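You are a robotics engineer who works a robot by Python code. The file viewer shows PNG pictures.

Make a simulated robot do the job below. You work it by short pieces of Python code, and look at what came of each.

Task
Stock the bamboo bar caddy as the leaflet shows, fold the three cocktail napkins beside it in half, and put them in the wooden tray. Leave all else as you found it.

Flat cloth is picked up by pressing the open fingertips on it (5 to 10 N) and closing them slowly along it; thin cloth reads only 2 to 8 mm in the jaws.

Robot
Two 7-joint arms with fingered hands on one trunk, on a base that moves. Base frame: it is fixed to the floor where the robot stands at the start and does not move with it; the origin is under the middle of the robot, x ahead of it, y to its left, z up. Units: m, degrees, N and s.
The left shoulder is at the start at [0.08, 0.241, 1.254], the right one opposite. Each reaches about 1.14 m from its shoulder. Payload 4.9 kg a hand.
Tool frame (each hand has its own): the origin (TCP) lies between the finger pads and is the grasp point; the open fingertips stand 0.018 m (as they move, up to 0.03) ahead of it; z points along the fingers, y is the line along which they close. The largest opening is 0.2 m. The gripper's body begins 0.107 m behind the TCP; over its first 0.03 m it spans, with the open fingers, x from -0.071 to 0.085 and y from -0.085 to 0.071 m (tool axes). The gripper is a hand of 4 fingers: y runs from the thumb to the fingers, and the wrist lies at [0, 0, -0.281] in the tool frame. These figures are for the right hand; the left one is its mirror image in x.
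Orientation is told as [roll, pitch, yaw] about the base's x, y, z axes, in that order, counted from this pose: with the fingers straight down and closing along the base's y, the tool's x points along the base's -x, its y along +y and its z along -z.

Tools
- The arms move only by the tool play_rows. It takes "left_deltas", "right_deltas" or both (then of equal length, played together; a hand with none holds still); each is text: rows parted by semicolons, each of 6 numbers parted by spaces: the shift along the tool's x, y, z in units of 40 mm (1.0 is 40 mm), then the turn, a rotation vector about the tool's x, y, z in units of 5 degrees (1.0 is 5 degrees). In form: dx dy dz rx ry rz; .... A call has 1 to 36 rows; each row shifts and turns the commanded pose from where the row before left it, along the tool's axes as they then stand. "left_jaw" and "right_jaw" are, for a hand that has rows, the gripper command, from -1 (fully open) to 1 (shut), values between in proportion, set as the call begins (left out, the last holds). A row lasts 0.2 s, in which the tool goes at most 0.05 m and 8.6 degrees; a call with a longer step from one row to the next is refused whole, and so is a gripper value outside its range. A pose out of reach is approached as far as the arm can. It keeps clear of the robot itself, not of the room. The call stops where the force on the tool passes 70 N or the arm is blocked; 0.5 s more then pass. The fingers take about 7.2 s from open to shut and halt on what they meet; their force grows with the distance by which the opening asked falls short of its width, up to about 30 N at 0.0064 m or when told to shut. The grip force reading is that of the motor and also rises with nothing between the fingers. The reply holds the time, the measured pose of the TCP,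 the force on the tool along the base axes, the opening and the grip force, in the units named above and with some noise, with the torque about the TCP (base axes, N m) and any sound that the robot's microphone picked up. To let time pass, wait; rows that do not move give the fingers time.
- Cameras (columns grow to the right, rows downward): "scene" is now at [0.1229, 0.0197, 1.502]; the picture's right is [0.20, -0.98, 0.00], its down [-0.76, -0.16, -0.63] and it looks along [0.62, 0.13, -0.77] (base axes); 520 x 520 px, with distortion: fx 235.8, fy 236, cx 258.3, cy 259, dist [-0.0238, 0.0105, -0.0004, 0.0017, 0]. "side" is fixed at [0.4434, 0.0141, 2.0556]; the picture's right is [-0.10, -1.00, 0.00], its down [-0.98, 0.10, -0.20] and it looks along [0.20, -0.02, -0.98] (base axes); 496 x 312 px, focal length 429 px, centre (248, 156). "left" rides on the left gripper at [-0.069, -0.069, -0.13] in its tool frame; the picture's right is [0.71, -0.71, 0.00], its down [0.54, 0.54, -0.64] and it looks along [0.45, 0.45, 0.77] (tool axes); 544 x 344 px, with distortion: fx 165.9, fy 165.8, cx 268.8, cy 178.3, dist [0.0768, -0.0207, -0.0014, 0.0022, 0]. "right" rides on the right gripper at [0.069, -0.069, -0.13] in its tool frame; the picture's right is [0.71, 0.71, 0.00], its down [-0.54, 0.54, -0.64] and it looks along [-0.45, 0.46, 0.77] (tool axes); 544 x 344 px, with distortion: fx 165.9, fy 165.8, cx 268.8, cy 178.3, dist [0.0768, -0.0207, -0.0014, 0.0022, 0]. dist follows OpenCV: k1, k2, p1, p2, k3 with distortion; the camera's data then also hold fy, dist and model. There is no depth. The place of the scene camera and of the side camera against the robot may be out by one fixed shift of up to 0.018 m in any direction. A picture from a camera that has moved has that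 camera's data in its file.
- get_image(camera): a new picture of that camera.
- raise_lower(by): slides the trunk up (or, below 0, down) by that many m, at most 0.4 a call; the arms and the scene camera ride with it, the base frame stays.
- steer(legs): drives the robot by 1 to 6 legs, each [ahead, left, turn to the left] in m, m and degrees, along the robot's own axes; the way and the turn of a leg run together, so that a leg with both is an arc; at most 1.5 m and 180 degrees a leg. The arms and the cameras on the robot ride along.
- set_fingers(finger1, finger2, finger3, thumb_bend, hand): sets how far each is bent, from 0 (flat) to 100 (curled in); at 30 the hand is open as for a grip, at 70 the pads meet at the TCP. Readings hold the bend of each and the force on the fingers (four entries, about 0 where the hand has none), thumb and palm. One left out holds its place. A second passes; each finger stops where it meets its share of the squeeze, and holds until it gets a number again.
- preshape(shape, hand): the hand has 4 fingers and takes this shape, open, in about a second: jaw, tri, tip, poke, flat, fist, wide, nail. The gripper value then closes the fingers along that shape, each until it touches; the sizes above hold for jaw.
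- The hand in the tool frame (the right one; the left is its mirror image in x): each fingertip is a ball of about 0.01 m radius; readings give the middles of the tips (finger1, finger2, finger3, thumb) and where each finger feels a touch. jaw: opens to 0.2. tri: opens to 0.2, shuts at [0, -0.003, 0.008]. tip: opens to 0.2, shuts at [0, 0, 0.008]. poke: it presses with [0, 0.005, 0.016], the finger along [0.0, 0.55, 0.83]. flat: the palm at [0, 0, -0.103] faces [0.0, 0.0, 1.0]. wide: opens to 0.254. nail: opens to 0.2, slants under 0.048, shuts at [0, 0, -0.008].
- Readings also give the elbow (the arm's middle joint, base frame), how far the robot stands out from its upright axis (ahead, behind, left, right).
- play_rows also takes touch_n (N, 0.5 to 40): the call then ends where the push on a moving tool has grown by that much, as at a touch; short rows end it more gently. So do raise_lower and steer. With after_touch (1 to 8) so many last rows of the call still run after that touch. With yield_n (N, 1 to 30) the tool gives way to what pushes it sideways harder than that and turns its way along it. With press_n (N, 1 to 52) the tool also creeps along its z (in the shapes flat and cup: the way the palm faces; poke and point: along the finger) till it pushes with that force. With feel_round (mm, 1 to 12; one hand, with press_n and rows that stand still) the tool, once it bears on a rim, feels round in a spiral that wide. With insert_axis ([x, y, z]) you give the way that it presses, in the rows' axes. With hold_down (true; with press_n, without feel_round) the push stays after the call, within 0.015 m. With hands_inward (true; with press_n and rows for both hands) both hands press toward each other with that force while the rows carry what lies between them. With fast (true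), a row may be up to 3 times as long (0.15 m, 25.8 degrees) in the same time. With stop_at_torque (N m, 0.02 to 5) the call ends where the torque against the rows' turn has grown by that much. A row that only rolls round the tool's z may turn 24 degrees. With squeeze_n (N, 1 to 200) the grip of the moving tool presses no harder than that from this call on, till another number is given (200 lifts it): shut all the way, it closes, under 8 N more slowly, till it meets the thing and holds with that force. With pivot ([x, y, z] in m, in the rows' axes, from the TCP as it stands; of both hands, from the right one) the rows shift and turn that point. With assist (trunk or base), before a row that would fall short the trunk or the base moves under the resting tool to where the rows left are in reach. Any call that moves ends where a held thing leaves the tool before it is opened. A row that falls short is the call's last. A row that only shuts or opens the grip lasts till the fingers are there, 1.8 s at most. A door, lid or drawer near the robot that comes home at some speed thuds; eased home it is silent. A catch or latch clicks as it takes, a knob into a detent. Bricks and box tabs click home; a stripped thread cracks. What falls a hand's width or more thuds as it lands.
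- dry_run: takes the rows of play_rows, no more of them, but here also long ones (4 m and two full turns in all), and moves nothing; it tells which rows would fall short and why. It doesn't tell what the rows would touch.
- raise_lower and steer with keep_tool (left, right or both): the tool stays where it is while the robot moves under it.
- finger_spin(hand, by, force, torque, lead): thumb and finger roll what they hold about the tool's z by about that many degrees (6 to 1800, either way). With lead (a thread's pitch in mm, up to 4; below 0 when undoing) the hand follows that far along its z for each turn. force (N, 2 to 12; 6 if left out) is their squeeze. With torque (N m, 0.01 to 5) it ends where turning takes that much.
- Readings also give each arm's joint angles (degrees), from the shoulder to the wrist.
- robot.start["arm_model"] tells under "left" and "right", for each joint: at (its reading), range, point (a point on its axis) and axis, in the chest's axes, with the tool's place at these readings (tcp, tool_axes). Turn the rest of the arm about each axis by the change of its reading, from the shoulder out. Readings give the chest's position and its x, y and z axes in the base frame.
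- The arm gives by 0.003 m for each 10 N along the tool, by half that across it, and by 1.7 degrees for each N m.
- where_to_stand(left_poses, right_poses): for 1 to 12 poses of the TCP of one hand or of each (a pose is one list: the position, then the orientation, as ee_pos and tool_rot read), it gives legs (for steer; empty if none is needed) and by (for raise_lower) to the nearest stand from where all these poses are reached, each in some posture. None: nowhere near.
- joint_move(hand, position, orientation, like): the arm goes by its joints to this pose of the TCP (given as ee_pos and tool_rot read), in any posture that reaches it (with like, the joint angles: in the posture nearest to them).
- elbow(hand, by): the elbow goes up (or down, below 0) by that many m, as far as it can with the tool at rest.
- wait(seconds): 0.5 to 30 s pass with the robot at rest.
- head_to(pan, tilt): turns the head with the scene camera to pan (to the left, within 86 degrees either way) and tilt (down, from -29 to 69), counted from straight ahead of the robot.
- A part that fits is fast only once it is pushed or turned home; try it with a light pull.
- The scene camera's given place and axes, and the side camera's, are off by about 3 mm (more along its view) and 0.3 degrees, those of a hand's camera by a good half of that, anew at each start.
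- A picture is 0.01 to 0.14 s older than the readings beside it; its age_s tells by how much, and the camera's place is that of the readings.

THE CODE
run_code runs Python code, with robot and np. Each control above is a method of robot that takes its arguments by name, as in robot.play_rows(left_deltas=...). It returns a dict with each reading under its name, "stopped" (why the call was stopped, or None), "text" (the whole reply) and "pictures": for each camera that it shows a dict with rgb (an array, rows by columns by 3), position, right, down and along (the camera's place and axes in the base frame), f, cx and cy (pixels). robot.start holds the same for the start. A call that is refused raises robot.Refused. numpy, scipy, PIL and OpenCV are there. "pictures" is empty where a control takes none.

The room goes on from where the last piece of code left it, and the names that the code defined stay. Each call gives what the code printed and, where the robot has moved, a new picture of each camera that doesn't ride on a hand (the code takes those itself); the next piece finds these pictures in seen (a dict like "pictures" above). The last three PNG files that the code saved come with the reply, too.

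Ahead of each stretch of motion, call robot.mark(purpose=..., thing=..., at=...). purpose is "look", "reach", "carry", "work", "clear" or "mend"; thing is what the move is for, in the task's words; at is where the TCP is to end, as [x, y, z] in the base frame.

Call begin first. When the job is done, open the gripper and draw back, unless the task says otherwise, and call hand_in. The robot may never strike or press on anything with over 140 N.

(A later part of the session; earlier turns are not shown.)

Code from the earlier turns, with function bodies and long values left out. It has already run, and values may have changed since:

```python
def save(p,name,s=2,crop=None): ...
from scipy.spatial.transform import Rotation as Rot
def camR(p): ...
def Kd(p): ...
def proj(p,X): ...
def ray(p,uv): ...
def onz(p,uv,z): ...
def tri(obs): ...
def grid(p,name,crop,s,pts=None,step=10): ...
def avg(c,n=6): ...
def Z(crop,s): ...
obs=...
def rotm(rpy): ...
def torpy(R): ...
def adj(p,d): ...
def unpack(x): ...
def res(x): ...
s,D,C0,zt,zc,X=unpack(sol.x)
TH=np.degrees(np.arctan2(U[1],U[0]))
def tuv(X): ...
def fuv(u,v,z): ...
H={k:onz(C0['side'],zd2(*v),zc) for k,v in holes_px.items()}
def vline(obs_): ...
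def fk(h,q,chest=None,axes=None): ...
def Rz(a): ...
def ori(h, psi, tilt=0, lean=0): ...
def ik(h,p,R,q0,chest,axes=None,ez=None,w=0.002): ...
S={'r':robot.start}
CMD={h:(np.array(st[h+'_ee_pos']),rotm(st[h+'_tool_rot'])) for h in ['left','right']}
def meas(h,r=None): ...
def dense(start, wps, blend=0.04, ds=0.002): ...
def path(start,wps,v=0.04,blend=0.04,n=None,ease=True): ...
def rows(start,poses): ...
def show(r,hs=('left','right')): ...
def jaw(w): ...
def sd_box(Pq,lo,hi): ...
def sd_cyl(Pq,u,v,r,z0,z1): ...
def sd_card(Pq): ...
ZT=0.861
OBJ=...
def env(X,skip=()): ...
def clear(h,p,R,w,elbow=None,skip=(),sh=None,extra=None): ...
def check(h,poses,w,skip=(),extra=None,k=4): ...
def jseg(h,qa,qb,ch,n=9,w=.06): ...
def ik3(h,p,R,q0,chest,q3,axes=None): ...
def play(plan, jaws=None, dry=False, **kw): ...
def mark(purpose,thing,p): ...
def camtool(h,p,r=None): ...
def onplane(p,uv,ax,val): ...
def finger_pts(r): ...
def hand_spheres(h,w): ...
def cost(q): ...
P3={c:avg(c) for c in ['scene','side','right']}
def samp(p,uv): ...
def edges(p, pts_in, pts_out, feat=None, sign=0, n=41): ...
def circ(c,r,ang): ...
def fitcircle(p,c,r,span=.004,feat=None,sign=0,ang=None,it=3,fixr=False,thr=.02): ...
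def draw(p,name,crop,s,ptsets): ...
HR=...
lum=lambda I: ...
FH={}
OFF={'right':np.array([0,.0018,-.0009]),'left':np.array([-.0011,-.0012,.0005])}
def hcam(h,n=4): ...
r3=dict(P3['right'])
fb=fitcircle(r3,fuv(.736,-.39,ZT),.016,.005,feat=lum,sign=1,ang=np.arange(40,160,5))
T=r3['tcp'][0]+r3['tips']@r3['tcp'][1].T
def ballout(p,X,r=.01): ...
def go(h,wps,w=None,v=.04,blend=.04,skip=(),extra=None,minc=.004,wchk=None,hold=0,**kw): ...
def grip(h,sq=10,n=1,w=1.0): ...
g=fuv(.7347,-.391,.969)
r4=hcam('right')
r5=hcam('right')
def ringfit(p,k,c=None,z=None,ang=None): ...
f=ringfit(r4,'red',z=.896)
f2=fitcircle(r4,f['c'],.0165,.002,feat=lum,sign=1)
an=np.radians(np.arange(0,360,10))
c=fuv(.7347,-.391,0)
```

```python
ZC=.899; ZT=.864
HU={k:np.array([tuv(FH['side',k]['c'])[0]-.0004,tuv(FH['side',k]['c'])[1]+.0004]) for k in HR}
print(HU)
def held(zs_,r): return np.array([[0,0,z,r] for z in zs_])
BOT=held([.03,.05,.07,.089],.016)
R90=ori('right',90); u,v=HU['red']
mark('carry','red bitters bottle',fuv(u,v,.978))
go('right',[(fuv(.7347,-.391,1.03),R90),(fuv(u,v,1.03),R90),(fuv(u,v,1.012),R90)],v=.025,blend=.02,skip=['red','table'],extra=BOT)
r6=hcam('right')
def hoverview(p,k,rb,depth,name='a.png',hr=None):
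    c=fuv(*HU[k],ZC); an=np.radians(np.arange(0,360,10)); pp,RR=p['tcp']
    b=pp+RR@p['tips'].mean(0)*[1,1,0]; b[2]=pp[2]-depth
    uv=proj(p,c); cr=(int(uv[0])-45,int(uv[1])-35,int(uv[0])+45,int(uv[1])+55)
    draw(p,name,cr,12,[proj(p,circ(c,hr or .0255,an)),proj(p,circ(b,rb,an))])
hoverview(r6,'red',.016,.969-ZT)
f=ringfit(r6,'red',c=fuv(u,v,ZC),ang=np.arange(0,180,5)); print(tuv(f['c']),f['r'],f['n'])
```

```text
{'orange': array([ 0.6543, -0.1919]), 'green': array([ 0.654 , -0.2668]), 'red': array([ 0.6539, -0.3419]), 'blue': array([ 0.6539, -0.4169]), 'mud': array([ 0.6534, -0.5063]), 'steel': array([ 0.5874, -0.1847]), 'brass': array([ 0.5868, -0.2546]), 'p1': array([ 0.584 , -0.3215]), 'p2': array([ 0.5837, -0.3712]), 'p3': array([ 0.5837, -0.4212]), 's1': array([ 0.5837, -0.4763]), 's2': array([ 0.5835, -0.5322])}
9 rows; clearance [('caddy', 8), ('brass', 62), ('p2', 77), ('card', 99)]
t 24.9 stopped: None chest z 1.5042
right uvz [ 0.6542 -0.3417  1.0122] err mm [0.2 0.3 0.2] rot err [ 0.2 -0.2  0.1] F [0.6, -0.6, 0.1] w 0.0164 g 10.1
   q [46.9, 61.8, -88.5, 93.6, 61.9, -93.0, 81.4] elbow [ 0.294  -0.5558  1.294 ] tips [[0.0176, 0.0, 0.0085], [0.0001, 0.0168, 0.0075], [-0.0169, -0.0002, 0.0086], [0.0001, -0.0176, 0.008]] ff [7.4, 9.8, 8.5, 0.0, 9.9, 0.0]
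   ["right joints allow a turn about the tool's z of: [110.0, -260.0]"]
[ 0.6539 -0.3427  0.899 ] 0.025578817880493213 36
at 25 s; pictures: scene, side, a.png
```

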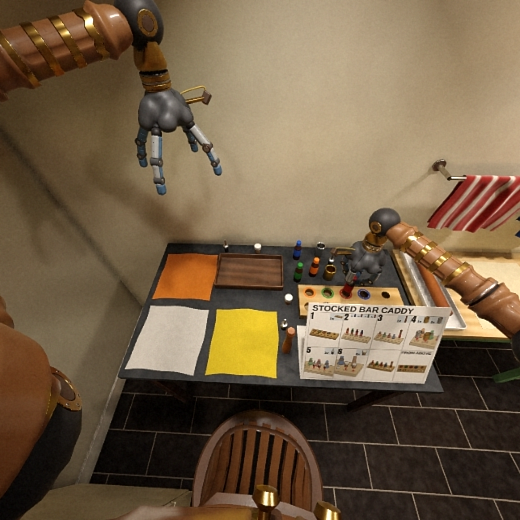

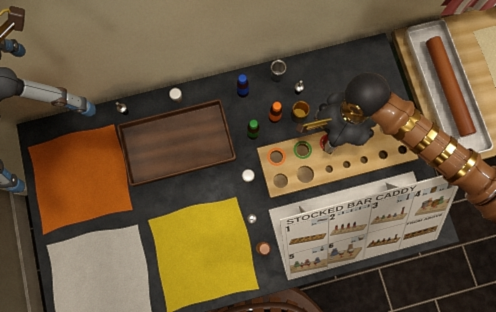

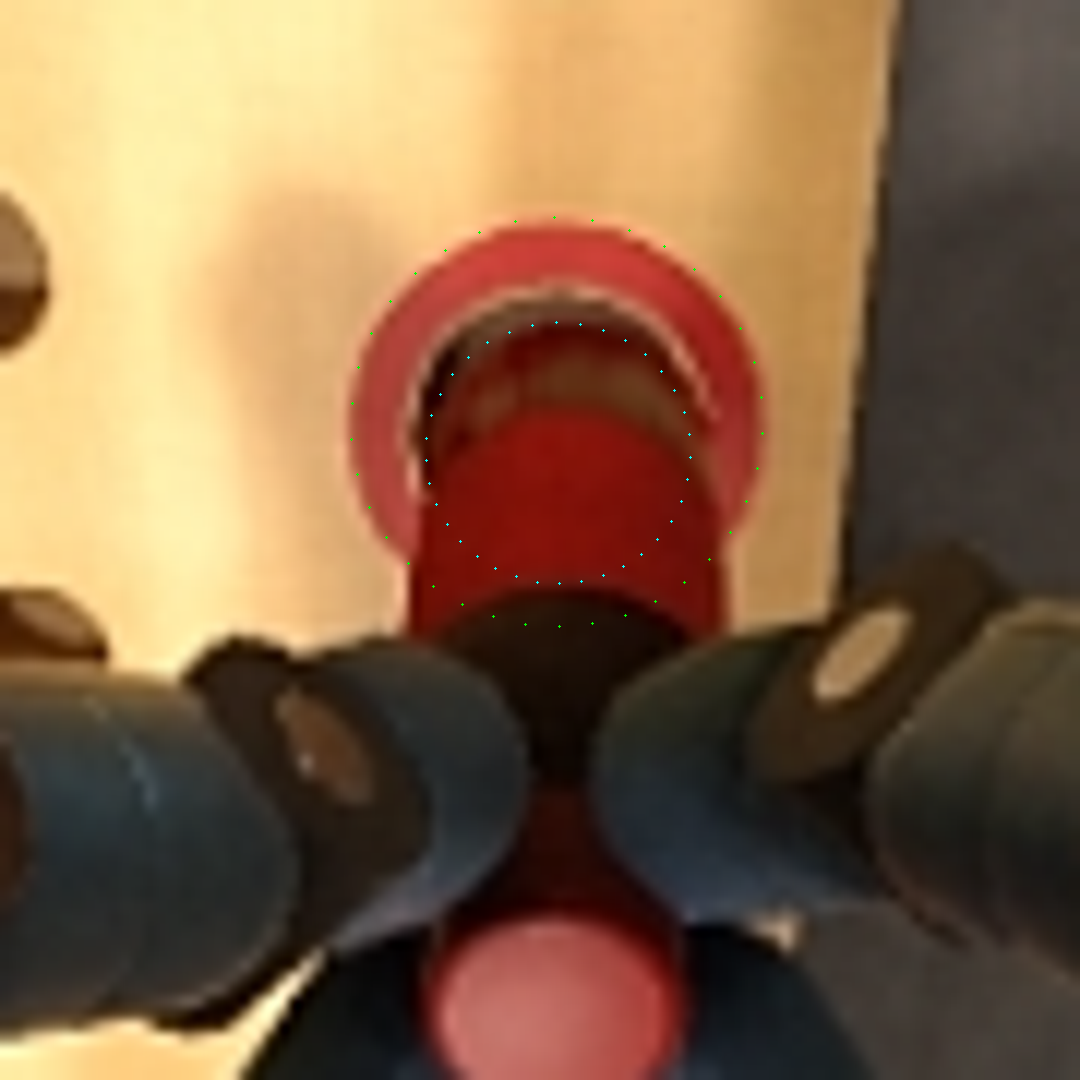

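```python
def insert(h,u,v,zend,R=None,touch=6,step=.005,first=.003):
    p0,R_=CMD[h]; R=R_ if R is None else R; z0=p0[2]
    zs_=np.r_[z0-first,np.arange(z0-first-step,zend,-step),zend]
    ps=[(fuv(u,v,z),R) for z in zs_]
    r=play({h:ps},touch_n=touch); show(r,[h]); return r
insert('right',.6539-.0012,-.3426,.972)
r7=hcam('right'); hoverview(r7,'red',.016,.969-ZT)
```

```text
t 27.2 stopped: stopped in row 9 (right hand): the force on the tool changed by as much as was asked; the commanded pose now lies on the row's line, as far along as the tool got chest z 1.5031
right uvz [ 0.6532 -0.3429  0.9805] err mm [0. 0. 0.] rot err [0. 0. 0.] F [-0.2, -1.4, 1.1] w 0.0168 g 9.6
   q [47.0, 60.2, -90.2, 91.6, 60.2, -90.6, 80.3] elbow [ 0.2897 -0.5511  1.281 ] tips [[0.0166, -0.0002, 0.0078], [-0.001, 0.017, 0.0085], [-0.0177, 0.0001, 0.008], [-0.0003, -0.0173, 0.0085]] ff [8.2, 9.8, 9.5, 0.0, 10.2, 0.0]
   ["right joints allow a turn about the tool's z of: [120.0, -260.0]", "stopped in row 9 (right hand): the force on the tool changed by as much as was asked; the commanded pose now lies on the row's line, as far along as the tool got"]
at 27 s; pictures: scene, side, a.png
```

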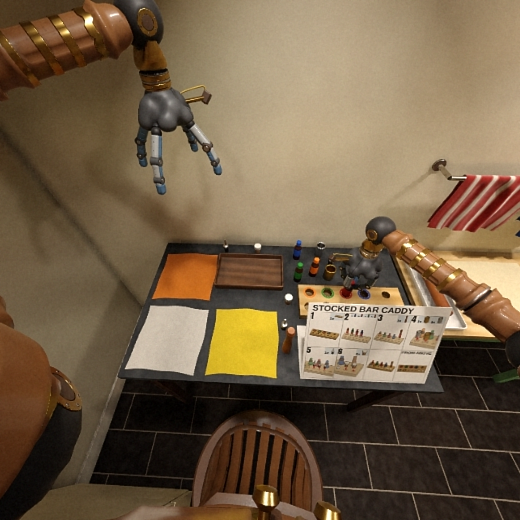

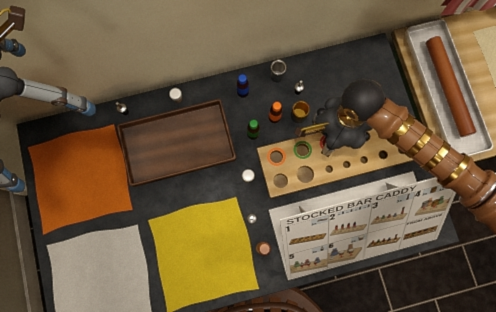

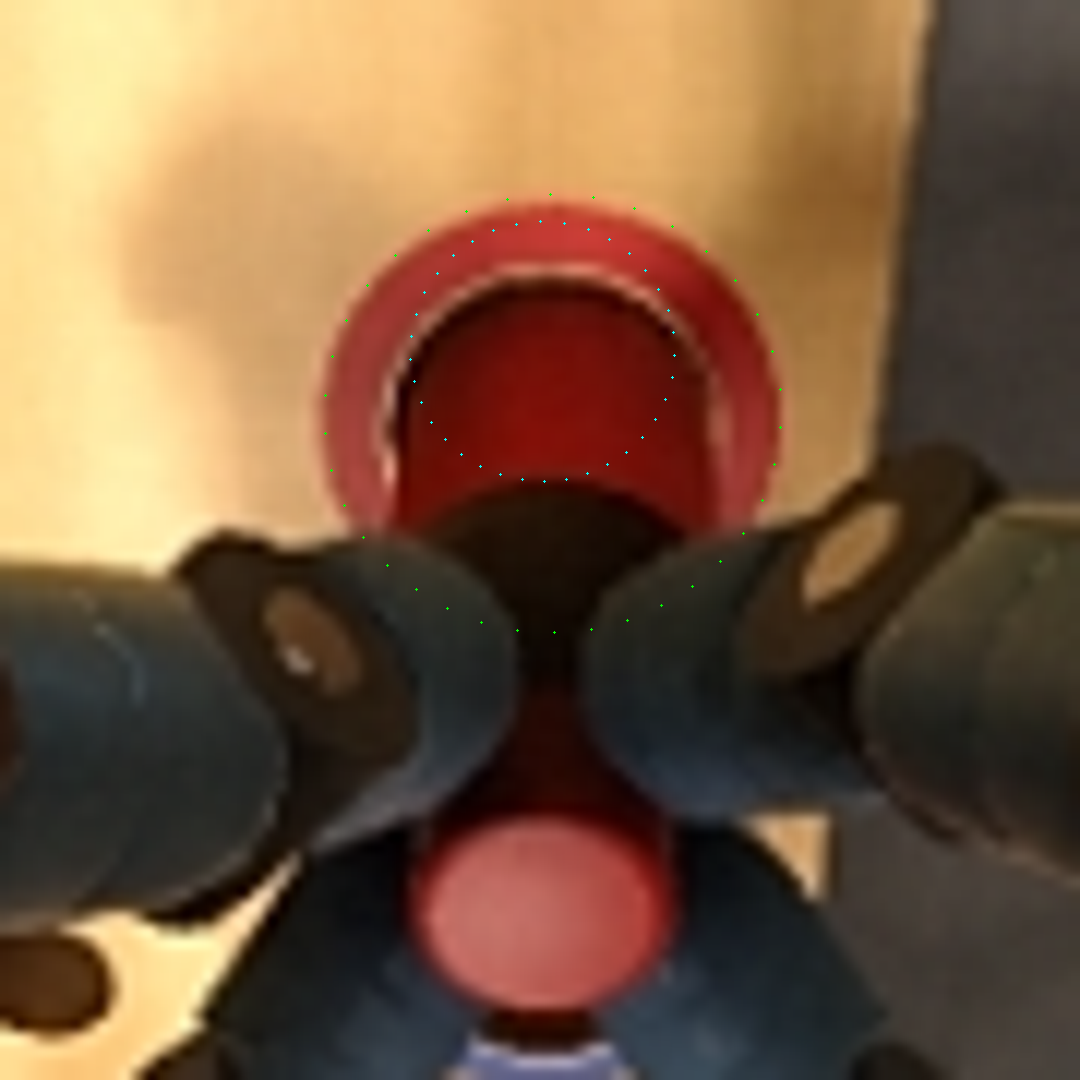

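```python
def release(h,w,thing):
    mark('clear',thing,CMD[h][0]+[0,0,.04]); r=play({h:[CMD[h]]},{h:jaw(w)}); print('released',r[h+'_gripper_width'],r[h+'_finger forces'],r[h+'_wrist_force']); return r
for k in OBJ: OBJ[k][3]+=.003
OBJ['red']=[*HU['red'],.016,.986]
release('right',.046,'red bitters bottle')
u,v=tuv(CMD['right'][0])[:2]; g=fuv(.7728,-.2228,.970)
mark('reach','orange bitters bottle',g)
go('right',[(fuv(u,v,1.03),R90),(fuv(.7728,-.2228,1.03),R90),(g,R90)],v=.03,blend=.025)
r8=hcam('right')
def capfit(p,u,v,z=.975,r=.0098,feat=None,sign=0,name='a.png',span=.0035,ang=None):
    f=fitcircle(p,fuv(u,v,z),r,span,feat=feat,sign=sign,ang=ang); print('cap',tuv(f['c']),round(f['r'],4),round(f['rms'],5),f['n'],'tcp',tuv(p['tcp'][0]))
    uv=proj(p,f['c']); cr=(int(uv[0])-55,int(uv[1])-75,int(uv[0])+55,int(uv[1])+35); an=np.radians(np.arange(0,360,10))
    draw(p,name,cr,9,[f['px'],proj(p,circ(np.r_[f['c'][:2],ZT],.016,an))]); return tuv(f['c'])
print('red ref'); capfit(r4,.7347,-.391,feat=lambda I:I[...,0],sign=-1,name='b.png')
c=capfit(r8,.7728,-.2228,feat=lambda I:I[...,0],sign=-1)
```

```text
released 0.0456 [0.1, 0.0, 0.1, 0.0, 0.0, 0.0] [0.6, -2.1, 1.1]
12 rows; clearance [('red', 6), ('orange', 6), ('green', 11), ('brass', 26)]
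t 31.4 stopped: None chest z 1.5035
right uvz [ 0.772  -0.221   0.9699] err mm [-1.1  1.6 -0.1] rot err [-0.2  0.1  0.1] F [0.7, -1.3, 3.9] w 0.0456 g 0.1
   q [21.8, 63.0, -82.5, 66.1, 62.1, -85.2, 79.5] elbow [ 0.4049 -0.423   1.306 ] tips [[0.0331, 0.0003, 0.0083], [0.0, 0.033, 0.0075], [-0.0333, 0.0004, 0.0076], [-0.0003, -0.0317, 0.0077]] ff [0.0, 0.1, 0.0, 0.0, 0.1, 0.0]
   ["right joints allow a turn about the tool's z of: [100.0, -250.0]"]
red ref
cap [ 0.7347 -0.3905  0.975 ] 0.0095 0.00017 48 tcp [ 0.7347 -0.391   0.9693]
cap [ 0.7719 -0.2222  0.975 ] 0.0099 0.0002 47 tcp [ 0.772  -0.221   0.9699]
at 31 s; pictures: scene, side, b.png, a.png
```

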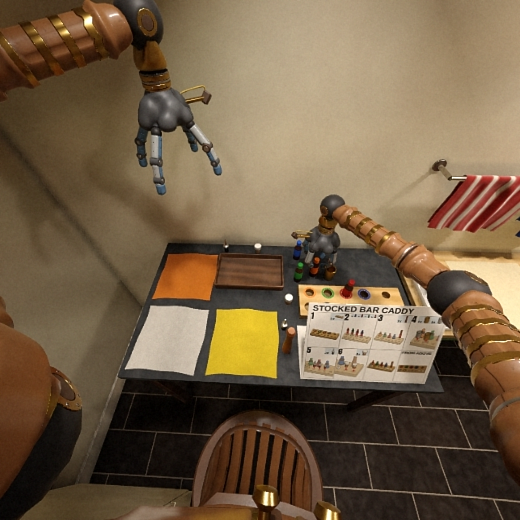

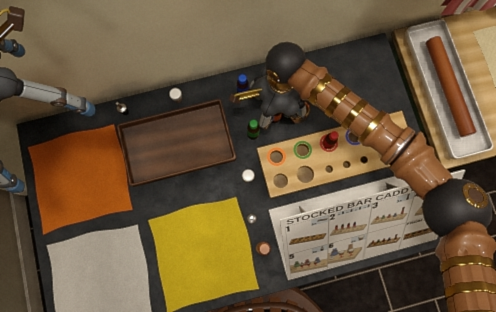

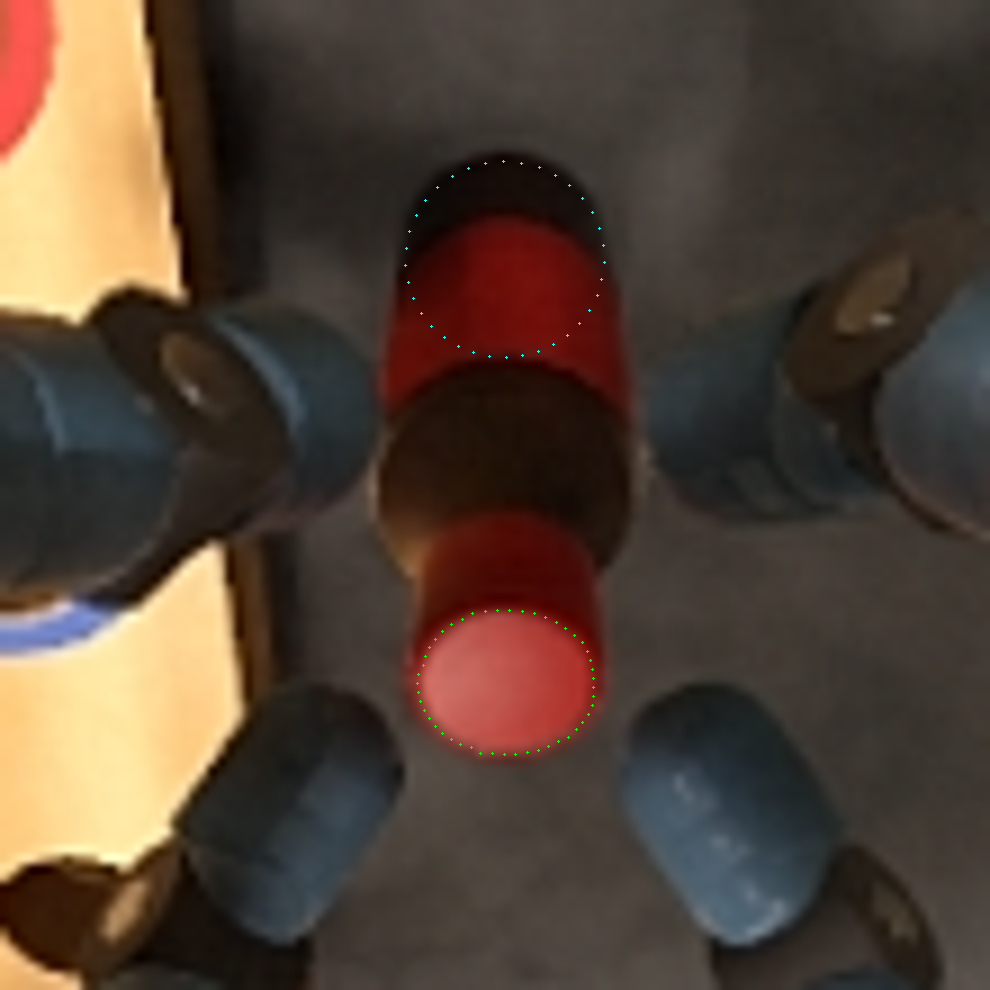

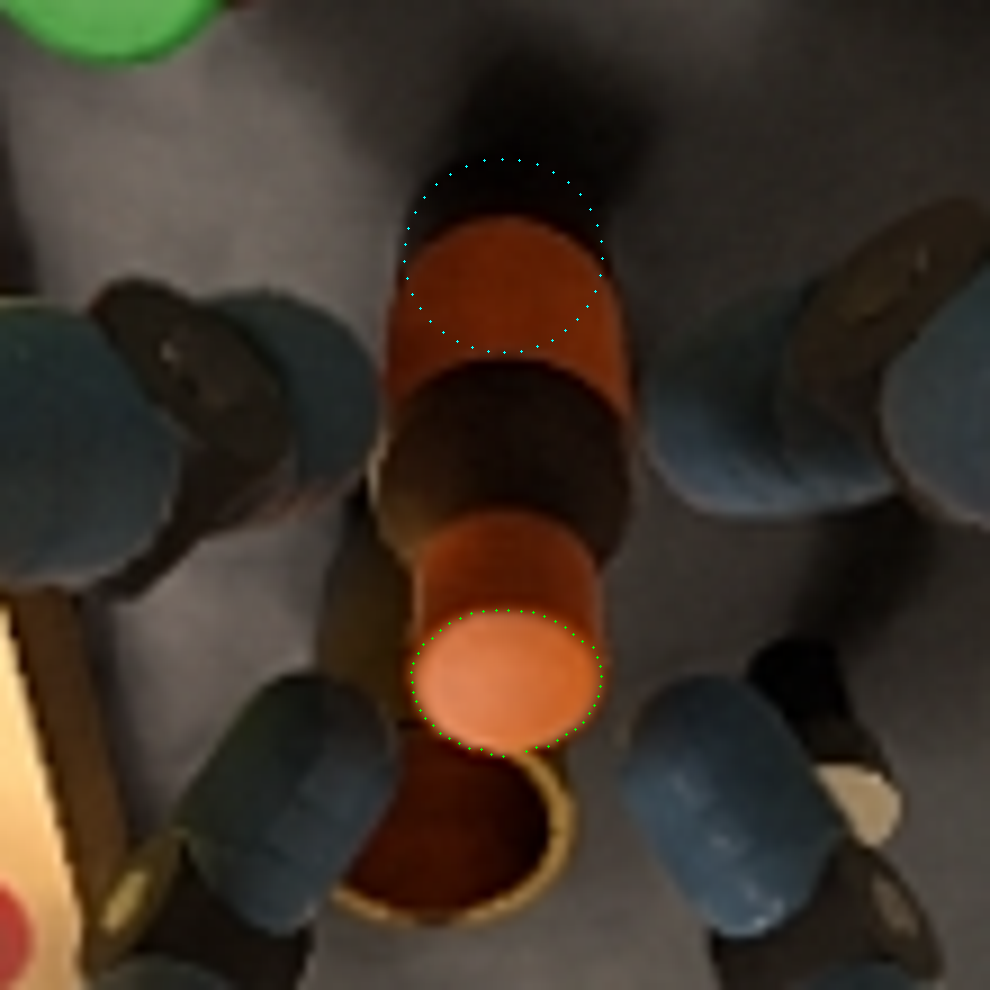

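```python
def sync(h): CMD[h]=meas(h)
def close_at(h,p,R,sq=10,n=8):
    sync(h); r=play({h:[(p,R)]*n},{h:1.0},squeeze_n=sq); show(r,[h]); return r
close_at('right',fuv(.7719,-.2224,.970),R90,n=6)
print(S['r']['right_finger forces'])
assert min(np.array(S['r']['right_finger forces'])[[0,1,2,4]])>3
u,v=HU['orange']; mark('carry','orange bitters bottle',fuv(u,v,.98))
sync('right')
go('right',[(fuv(.7719,-.2224,1.032),R90),(fuv(u,v,1.032),R90),(fuv(u,v,1.013),R90)],v=.025,blend=.02,skip=['orange','table'],extra=BOT)
r9=hcam('right'); hoverview(r9,'orange',.016,.970-ZT)
f=ringfit(r9,'orange',c=fuv(u,v,ZC),ang=np.arange(0,180,5)); print(tuv(f['c']),f['r'],f['n'])
```

```text
t 33.1 stopped: None chest z 1.5035
right uvz [ 0.772  -0.2229  0.9701] err mm [ 0.2 -0.4  0.1] rot err [-0.2  0.1 -0.4] F [-0.8, -0.6, 4.0] w 0.0146 g 7.1
   q [21.9, 63.1, -82.5, 66.1, 62.1, -85.2, 78.8] elbow [ 0.4049 -0.423   1.306 ] tips [[0.0192, 0.0001, 0.0083], [-0.0003, 0.0189, 0.0079], [-0.0166, -0.0002, 0.0093], [0.0003, -0.0172, 0.0081]] ff [5.8, 7.0, 7.5, 0.1, 7.0, 0.0]
   ["right joints allow a turn about the tool's z of: [100.0, -250.0]"]
[5.8, 7.0, 7.5, 0.1, 7.0, 0.0]
11 rows; clearance [('caddy', 9), ('green', 22), ('brass', 28), ('blue', 49)]
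t 35.9 stopped: None chest z 1.5031
right uvz [ 0.6537 -0.1915  1.0134] err mm [-0.6  0.3  0.4] rot err [0.3 0.  0.1] F [0.4, 0.0, 0.0] w 0.0156 g 10.0
   q [33.5, 60.4, -87.2, 94.6, 60.6, -94.5, 94.9] elbow [ 0.3543 -0.4847  1.284 ] tips [[0.018, -0.0004, 0.0081], [0.0002, 0.0166, 0.0085], [-0.0166, 0.0, 0.0081], [0.0001, -0.0169, 0.0088]] ff [8.1, 9.4, 9.9, 0.0, 9.8, 0.0]
   ["right joints allow a turn about the tool's z of: [100.0, -270.0]"]
[ 0.6541 -0.1922  0.899 ] 0.0254618170153116 35
at 36 s; pictures: scene, side, a.png
```

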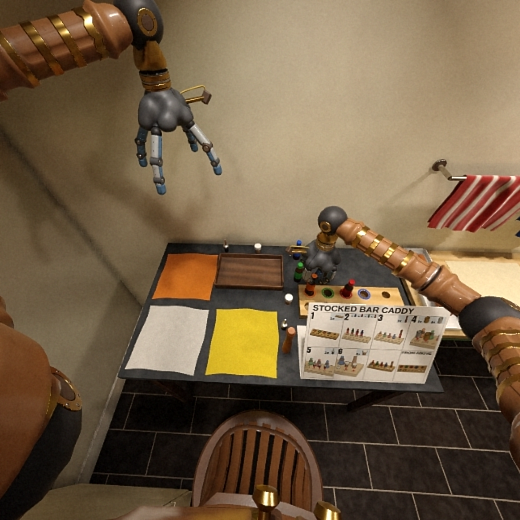

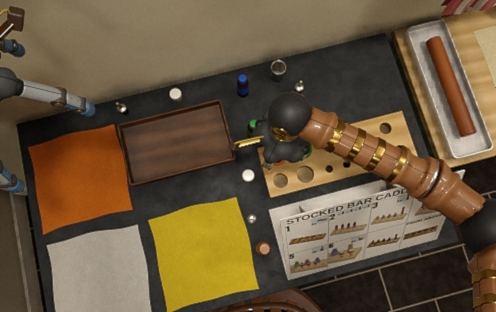

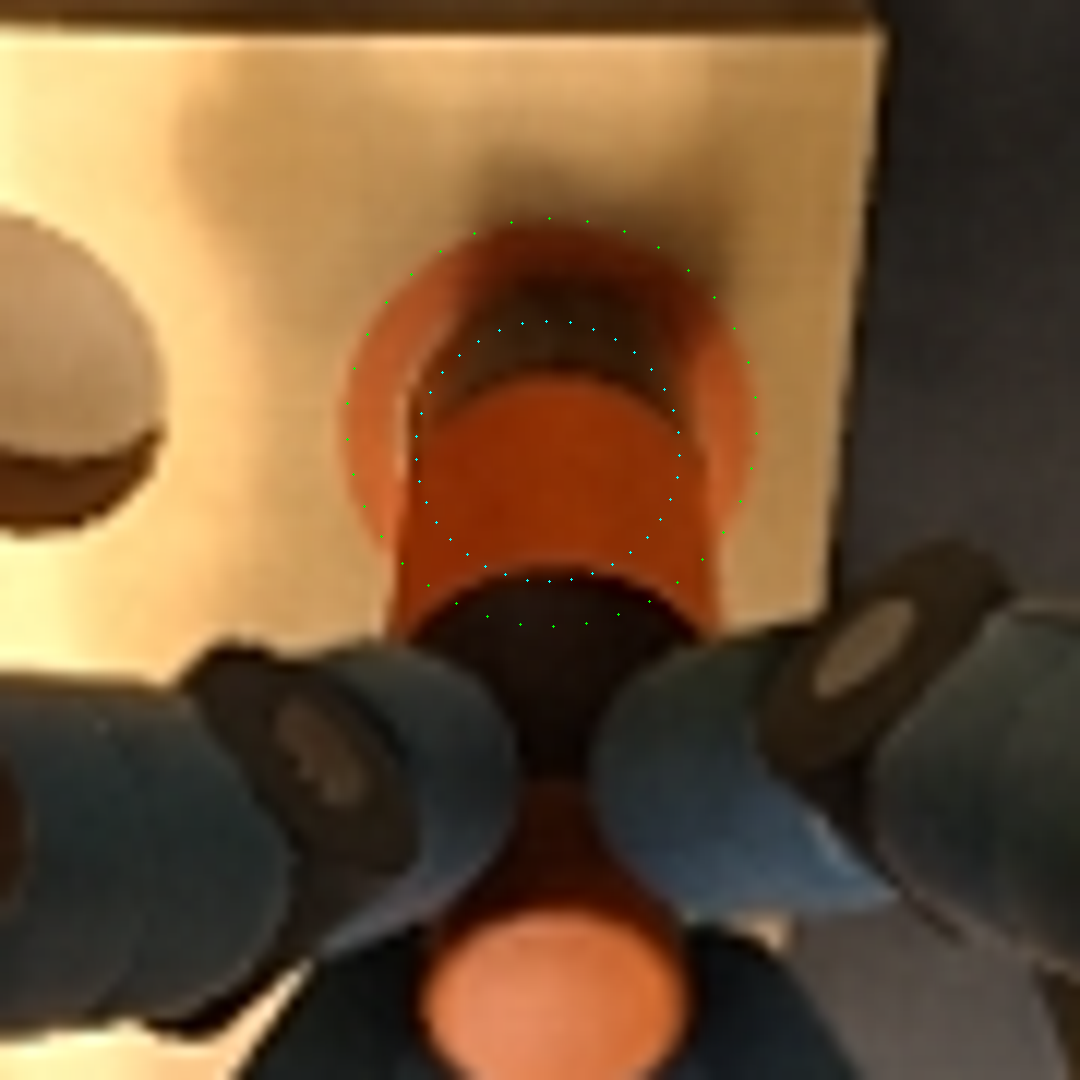

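```python
RB=.0163
def arc(p,c,z,feat,sign,psi=90,r=RB,span=.006,half=55,it=4):
    return fitcircle(p,np.r_[c[:2],z],r,span,feat=feat,sign=sign,ang=np.arange(-half,half+1,5)+psi+TH,fixr=True,it=it)
fo=lambda I:I[...,0]-I[...,2]
for nm,p,c in [('red',r4,fuv(.7347,-.3905,0)),('orange',r8,fuv(.7719,-.2222,0))]:
    for z in [.884,.886,.888]:
        f=arc(p,c,z,fo,-1); print(nm,z,tuv(f['c']),f['rms'])
    for z in [.928,.930,.932]:
        f=arc(p,c,z,fo,1,span=.004); print(nm,z,tuv(f['c']),f['rms'])
```

```text
red 0.884 [ 0.735  -0.3922  0.884 ] 0.0001605713130047561
red 0.886 [ 0.735  -0.3914  0.886 ] 0.00016242798842366037
red 0.888 [ 0.735  -0.3907  0.888 ] 0.00016572602857156375
red 0.928 [ 0.7346 -0.3921  0.928 ] 0.00018447729172944803
red 0.93 [ 0.7346 -0.3912  0.93  ] 0.0002116933228175363
red 0.932 [ 0.7346 -0.3903  0.932 ] 0.00013041958992952282
orange 0.884 [ 0.7719 -0.2237  0.884 ] 0.00020532878139513356
orange 0.886 [ 0.7719 -0.2229  0.886 ] 0.00019008697179067347
orange 0.888 [ 0.7719 -0.2221  0.888 ] 0.00017511607462083228
orange 0.928 [ 0.772  -0.2239  0.928 ] 0.00012648252343535395
orange 0.93 [ 0.772 -0.223  0.93 ] 0.00013593689965586055
orange 0.932 [ 0.7719 -0.222   0.932 ] 0.0001736448327373147
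at 36 s; pictures: none, as the robot has not moved
```

```python
FE={'orange':fo,'red':fo,'green':lambda I:I[...,1]-I[...,0],'blue':lambda I:I[...,2]-I[...,0]}
def bottle_axis(p,k,dz,psi=90,guess=None):
    c=p['tcp'][0] if guess is None else guess
    fc=fitcircle(p,np.r_[c[:2],.975+dz],.0098,.0035,feat=lambda I:I[...,{'orange':0,'red':0,'green':1,'blue':2}[k]],sign=-1)
    f2=arc(p,fc['c'],.9315+dz,FE[k],1,psi,span=.005,half=45); f1=arc(p,f2['c']+(f2['c']-fc['c']),.888+dz,FE[k],-1,psi)
    A=np.array([tuv(f['c']) for f in (fc,f2,f1)]); co=np.polyfit(A[:,2],A[:,:2],1)
    foot=np.r_[co[0]*(ZT+dz)+co[1],ZT+dz]; print(A,'\nslope deg',np.degrees(co[0]),'foot',foot)
    uv=proj(p,fuv(*foot)); cr=(int(uv[0])-45,int(uv[1])-30,int(uv[0])+45,int(uv[1])+70)
    draw(p,'a.png',cr,10,[fc['px'],f2['px'],f1['px'],proj(p,circ(fuv(*foot),.016,np.radians(np.arange(0,360,10))))])
    ax=fuv(co[0][0],co[0][1],1.); return fuv(*foot),ax/np.linalg.norm(ax)
bottle_axis(r6,'red',r6['tcp'][0][2]-.9688)
foot,ax=bottle_axis(r9,'orange',r9['tcp'][0][2]-.9701)
```

```text
[[ 0.6542 -0.3405  1.0184]
 [ 0.6548 -0.3412  0.9749]
 [ 0.6547 -0.3424  0.9314]] 
slope deg [-0.331   1.2698] foot [ 0.655  -0.3429  0.9074]
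[[ 0.6547 -0.1907  1.0183]
 [ 0.6548 -0.1899  0.9748]
 [ 0.6547 -0.189   0.9313]] 
slope deg [-0.0104 -1.0931] foot [ 0.6547 -0.1886  0.9073]
at 36 s; pictures: a.png
```

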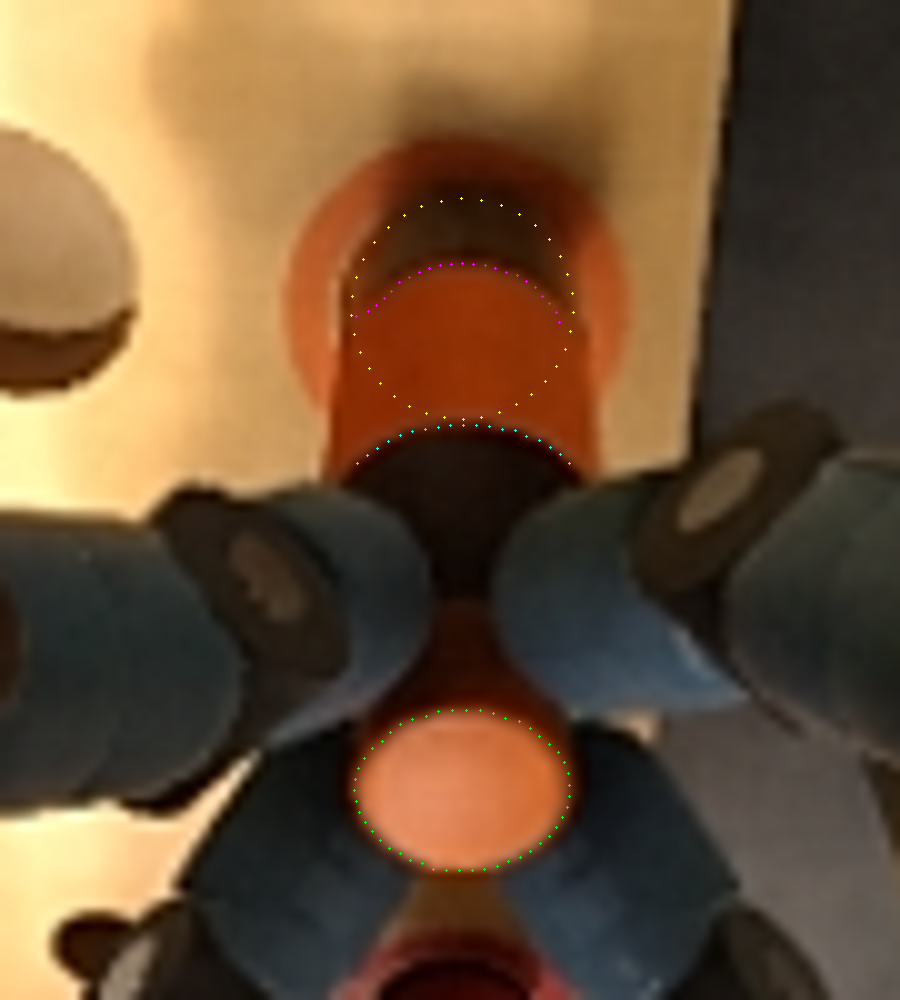

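```python
def align_insert(h,foot,ax,hole,drop,touch=6,step=.005,upright=True):
    # foot: middle of the held thing's lower end; hole: (u,v); drop: how far down the foot may go from here
    sync(h); p0,R_=CMD[h]
    a=np.cross(ax,[0,0,1.]); Rc=Rot.from_rotvec(a/max(np.linalg.norm(a),1e-9)*np.arccos(min(1,ax[2]))*(1 if upright else 0)).as_matrix()
    p1=fuv(hole[0],hole[1],foot[2])+Rc@(p0-foot); R1=Rc@R_
    ds=np.r_[.001,.003,np.arange(.003+step,drop,step),drop]
    r=play({h:[(p1-[0,0,d],R1) for d in ds]},touch_n=touch); show(r,[h]); print('went down',p1[2]-meas(h)[0][2],'foot z',foot[2]-(p1[2]-meas(h)[0][2])); return r
r=align_insert('right',foot,ax,(.6541,-.1922),.040)
r10=hcam('right'); hoverview(r10,'orange',.016,.970-ZT)
```

```text
t 38.4 stopped: stopped in row 10 (right hand): the force on the tool changed by as much as was asked; the commanded pose now lies on the row's line, as far along as the tool got chest z 1.5033
right uvz [ 0.6547 -0.1936  0.9815] err mm [0. 0. 0.] rot err [0. 0. 0.] F [1.0, -0.6, 3.2] w 0.0156 g 10.1
   q [33.0, 59.1, -89.2, 92.0, 58.5, -92.4, 94.1] elbow [ 0.3523 -0.4783  1.274 ] tips [[0.018, -0.0004, 0.0081], [0.0002, 0.0166, 0.0085], [-0.016, 0.0001, 0.0074], [0.0001, -0.0169, 0.0088]] ff [8.4, 10.5, 10.7, 0.0, 10.6, 0.1]
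   ["right joints allow a turn about the tool's z of: [110.0, -270.0]", "stopped in row 10 (right hand): the force on the tool changed by as much as was asked; the commanded pose now lies on the row's line, as far along as the tool got"]
went down 0.03193643168252769 foot z 0.8753635683174724
at 38 s; pictures: scene, side, a.png
```

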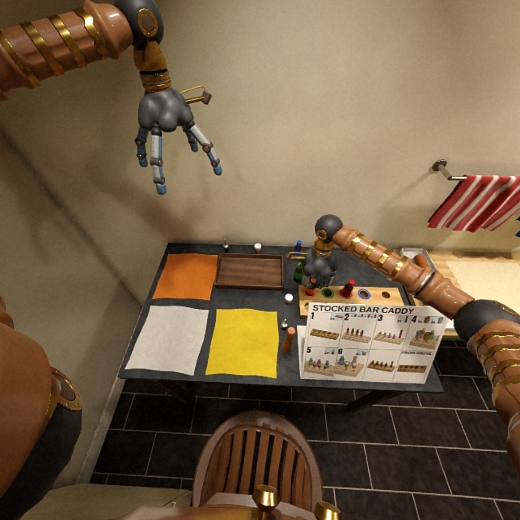

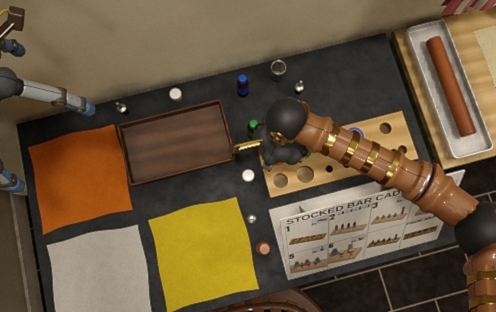

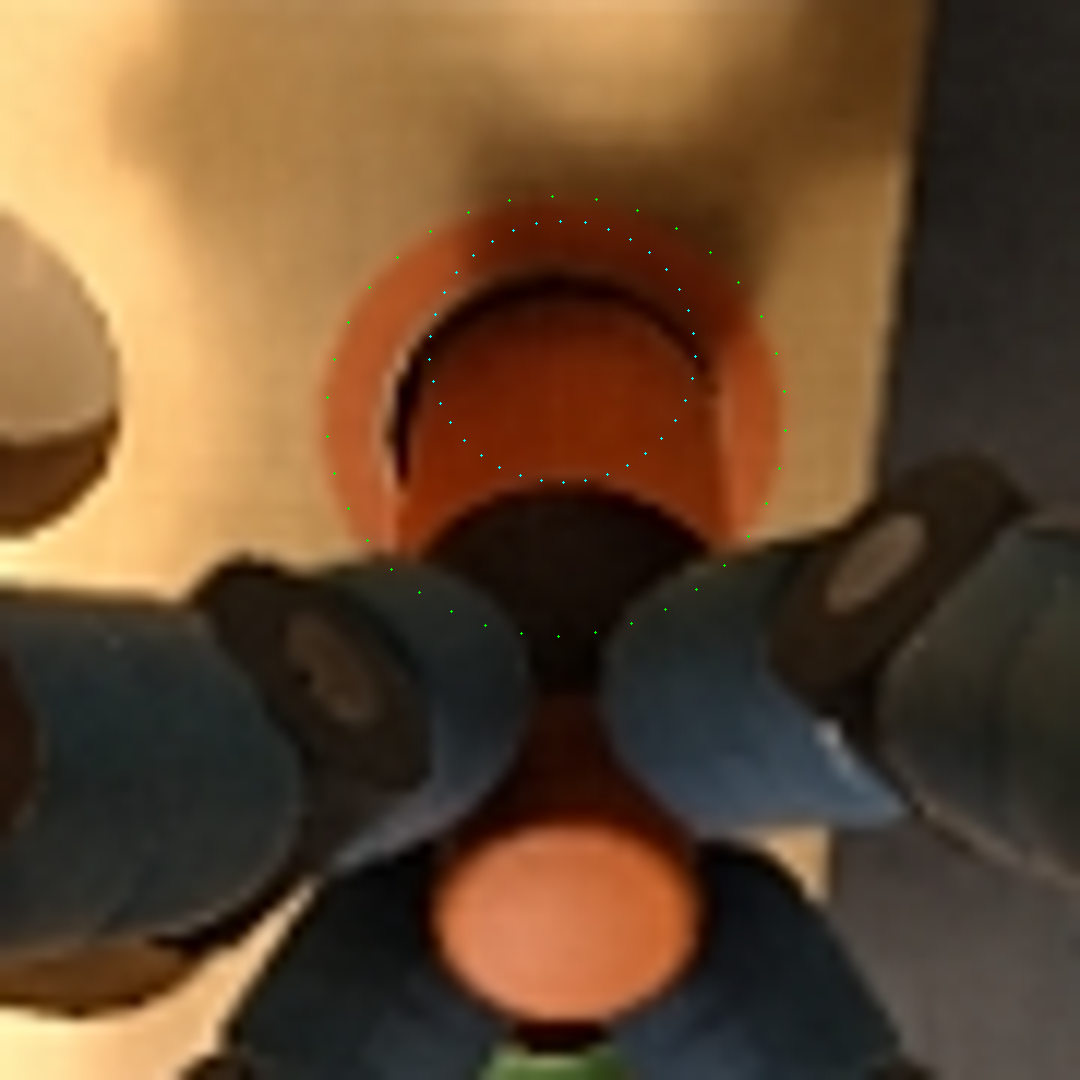

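```python
for k in ['red','orange','green','blue']: print(k,tuv(onz(C0['side'],obs[k]['side'],.971)))
d=np.array([.7719,-.2224])-tuv(onz(C0['side'],obs['orange']['side'],.971))[:2]
GP={k:tuv(onz(C0['side'],obs[k]['side'],.971))[:2]+d for k in ['green','blue']}; print(GP)
OBJ['orange']=[*HU['orange'],.016,.986]
release('right',.046,'orange bitters bottle'); sync('right')
u,v=tuv(CMD['right'][0])[:2]; g=fuv(*GP['green'],.970)
mark('reach','green bitters bottle',g)
go('right',[(fuv(u,v,1.028),R90),(fuv(*GP['green'],1.028),R90),(g,R90)],v=.03,blend=.025,minc=.003)
r11=hcam('right')
c=capfit(r11,*GP['green'],feat=lambda I:I[...,1],sign=-1)
```

```text
red [ 0.7357 -0.3902  0.971 ]
orange [ 0.7731 -0.2225  0.971 ]
green [ 0.7419 -0.1509  0.971 ]
blue [ 0.8715 -0.1543  0.971 ]
{'green': array([ 0.7408, -0.1508]), 'blue': array([ 0.8703, -0.1543])}
released 0.0442 [0.0, 0.0, 0.0, 0.1, 0.0, 0.0] [0.9, -0.3, 3.1]
9 rows; clearance [('orange', 5), ('green', 5), ('caddy', 58), ('tray', 68)]
t 41.9 stopped: None chest z 1.5042
right uvz [ 0.7408 -0.1515  0.9695] err mm [ 0.1 -0.6 -0.5] rot err [-0.3 -0.1  0.1] F [-1.0, -1.2, 2.0] w 0.0444 g 0.1
   q [19.2, 61.5, -83.4, 72.2, 60.4, -87.0, 87.9] elbow [ 0.4072 -0.4031  1.295 ] tips [[0.0322, 0.0004, 0.0083], [0.0002, 0.0328, 0.0085], [-0.0334, 0.0001, 0.0092], [0.0002, -0.0324, 0.0092]] ff [0.0, 0.0, 0.0, 0.1, 0.0, 0.0]
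   ["right joints allow a turn about the tool's z of: [90.0, -260.0]"]
cap [ 0.7221 -0.1501  0.975 ] 0.0258 0.0005 9 tcp [ 0.7408 -0.1515  0.9695]
at 42 s; pictures: scene, side, a.png
```

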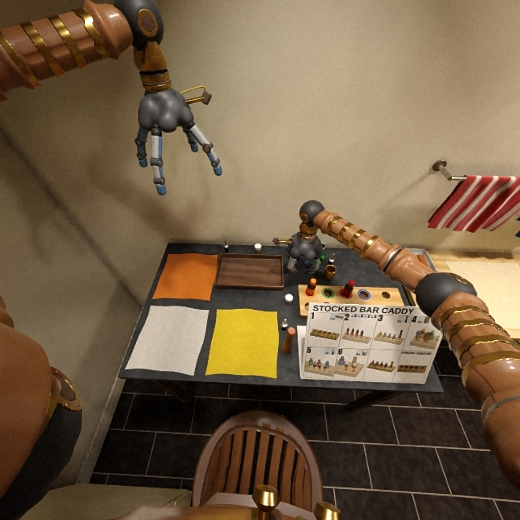

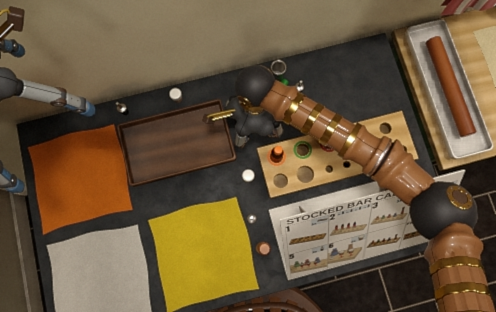

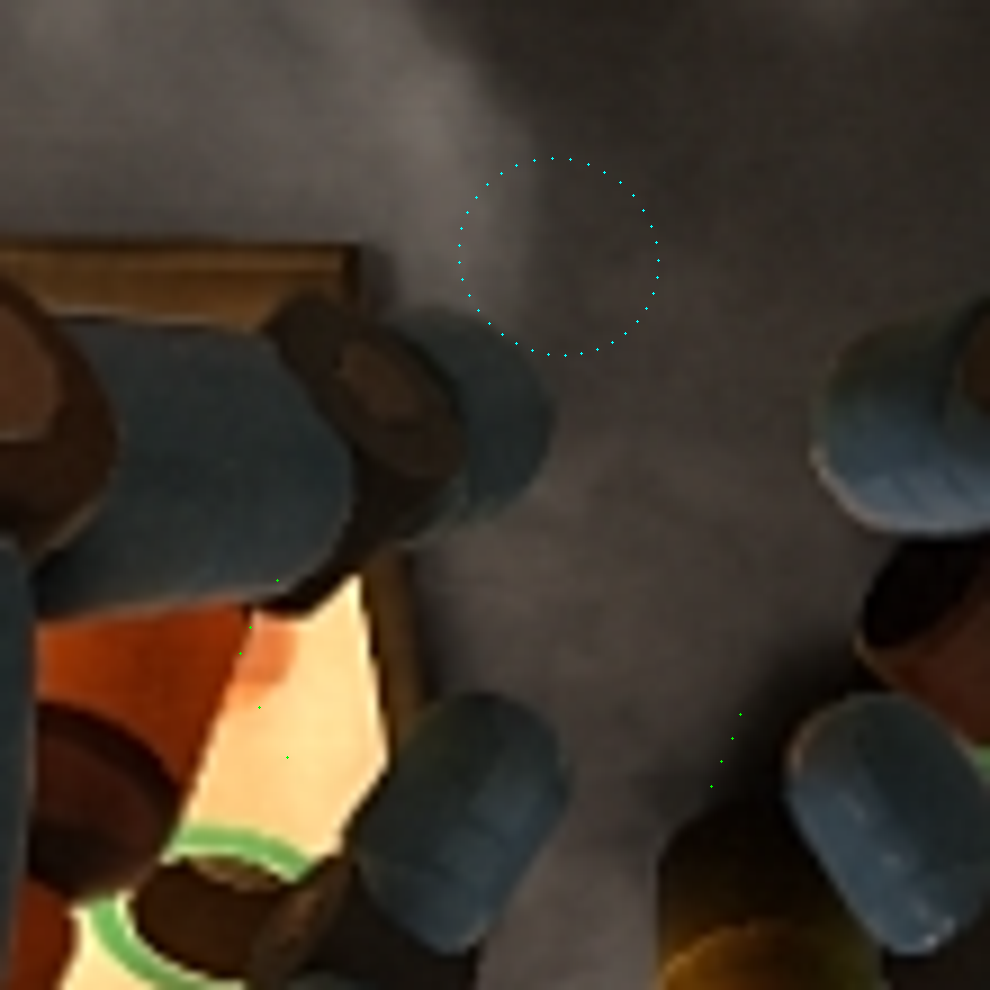

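```python
print(S['r']['text'][-400:])
save(r11,'a.png',2.5); Pq={c:avg(c) for c in ['scene','side']}
save(Pq['scene'],'b.png',8,(270,210,400,320)); save(Pq['side'],'c.png',7,(200,40,380,180))
```

```text
60.4, -87.0, 87.9]
right_elbow: [0.467, -0.332, 1.295]
right joints allow a turn about the tool's z of: [90.0, -260.0]
trunk travel left (down, up): [-0.521, 0.319]
robot x, y, heading: [0.0008, 0.0015, -0.1]
stands out: [0.83, 0.3, 0.67, 0.42]
chest position: [0.0079, 0.0022, 1.5042]
chest axes: [[1.0, 0.0001, -0.0052], [-0.0001, 1.0, -0.0015], [0.0052, 0.0015, 1.0]]
head pan, tilt: [11.8, 50.4]
at 42 s; pictures: a.png, b.png, c.png
```

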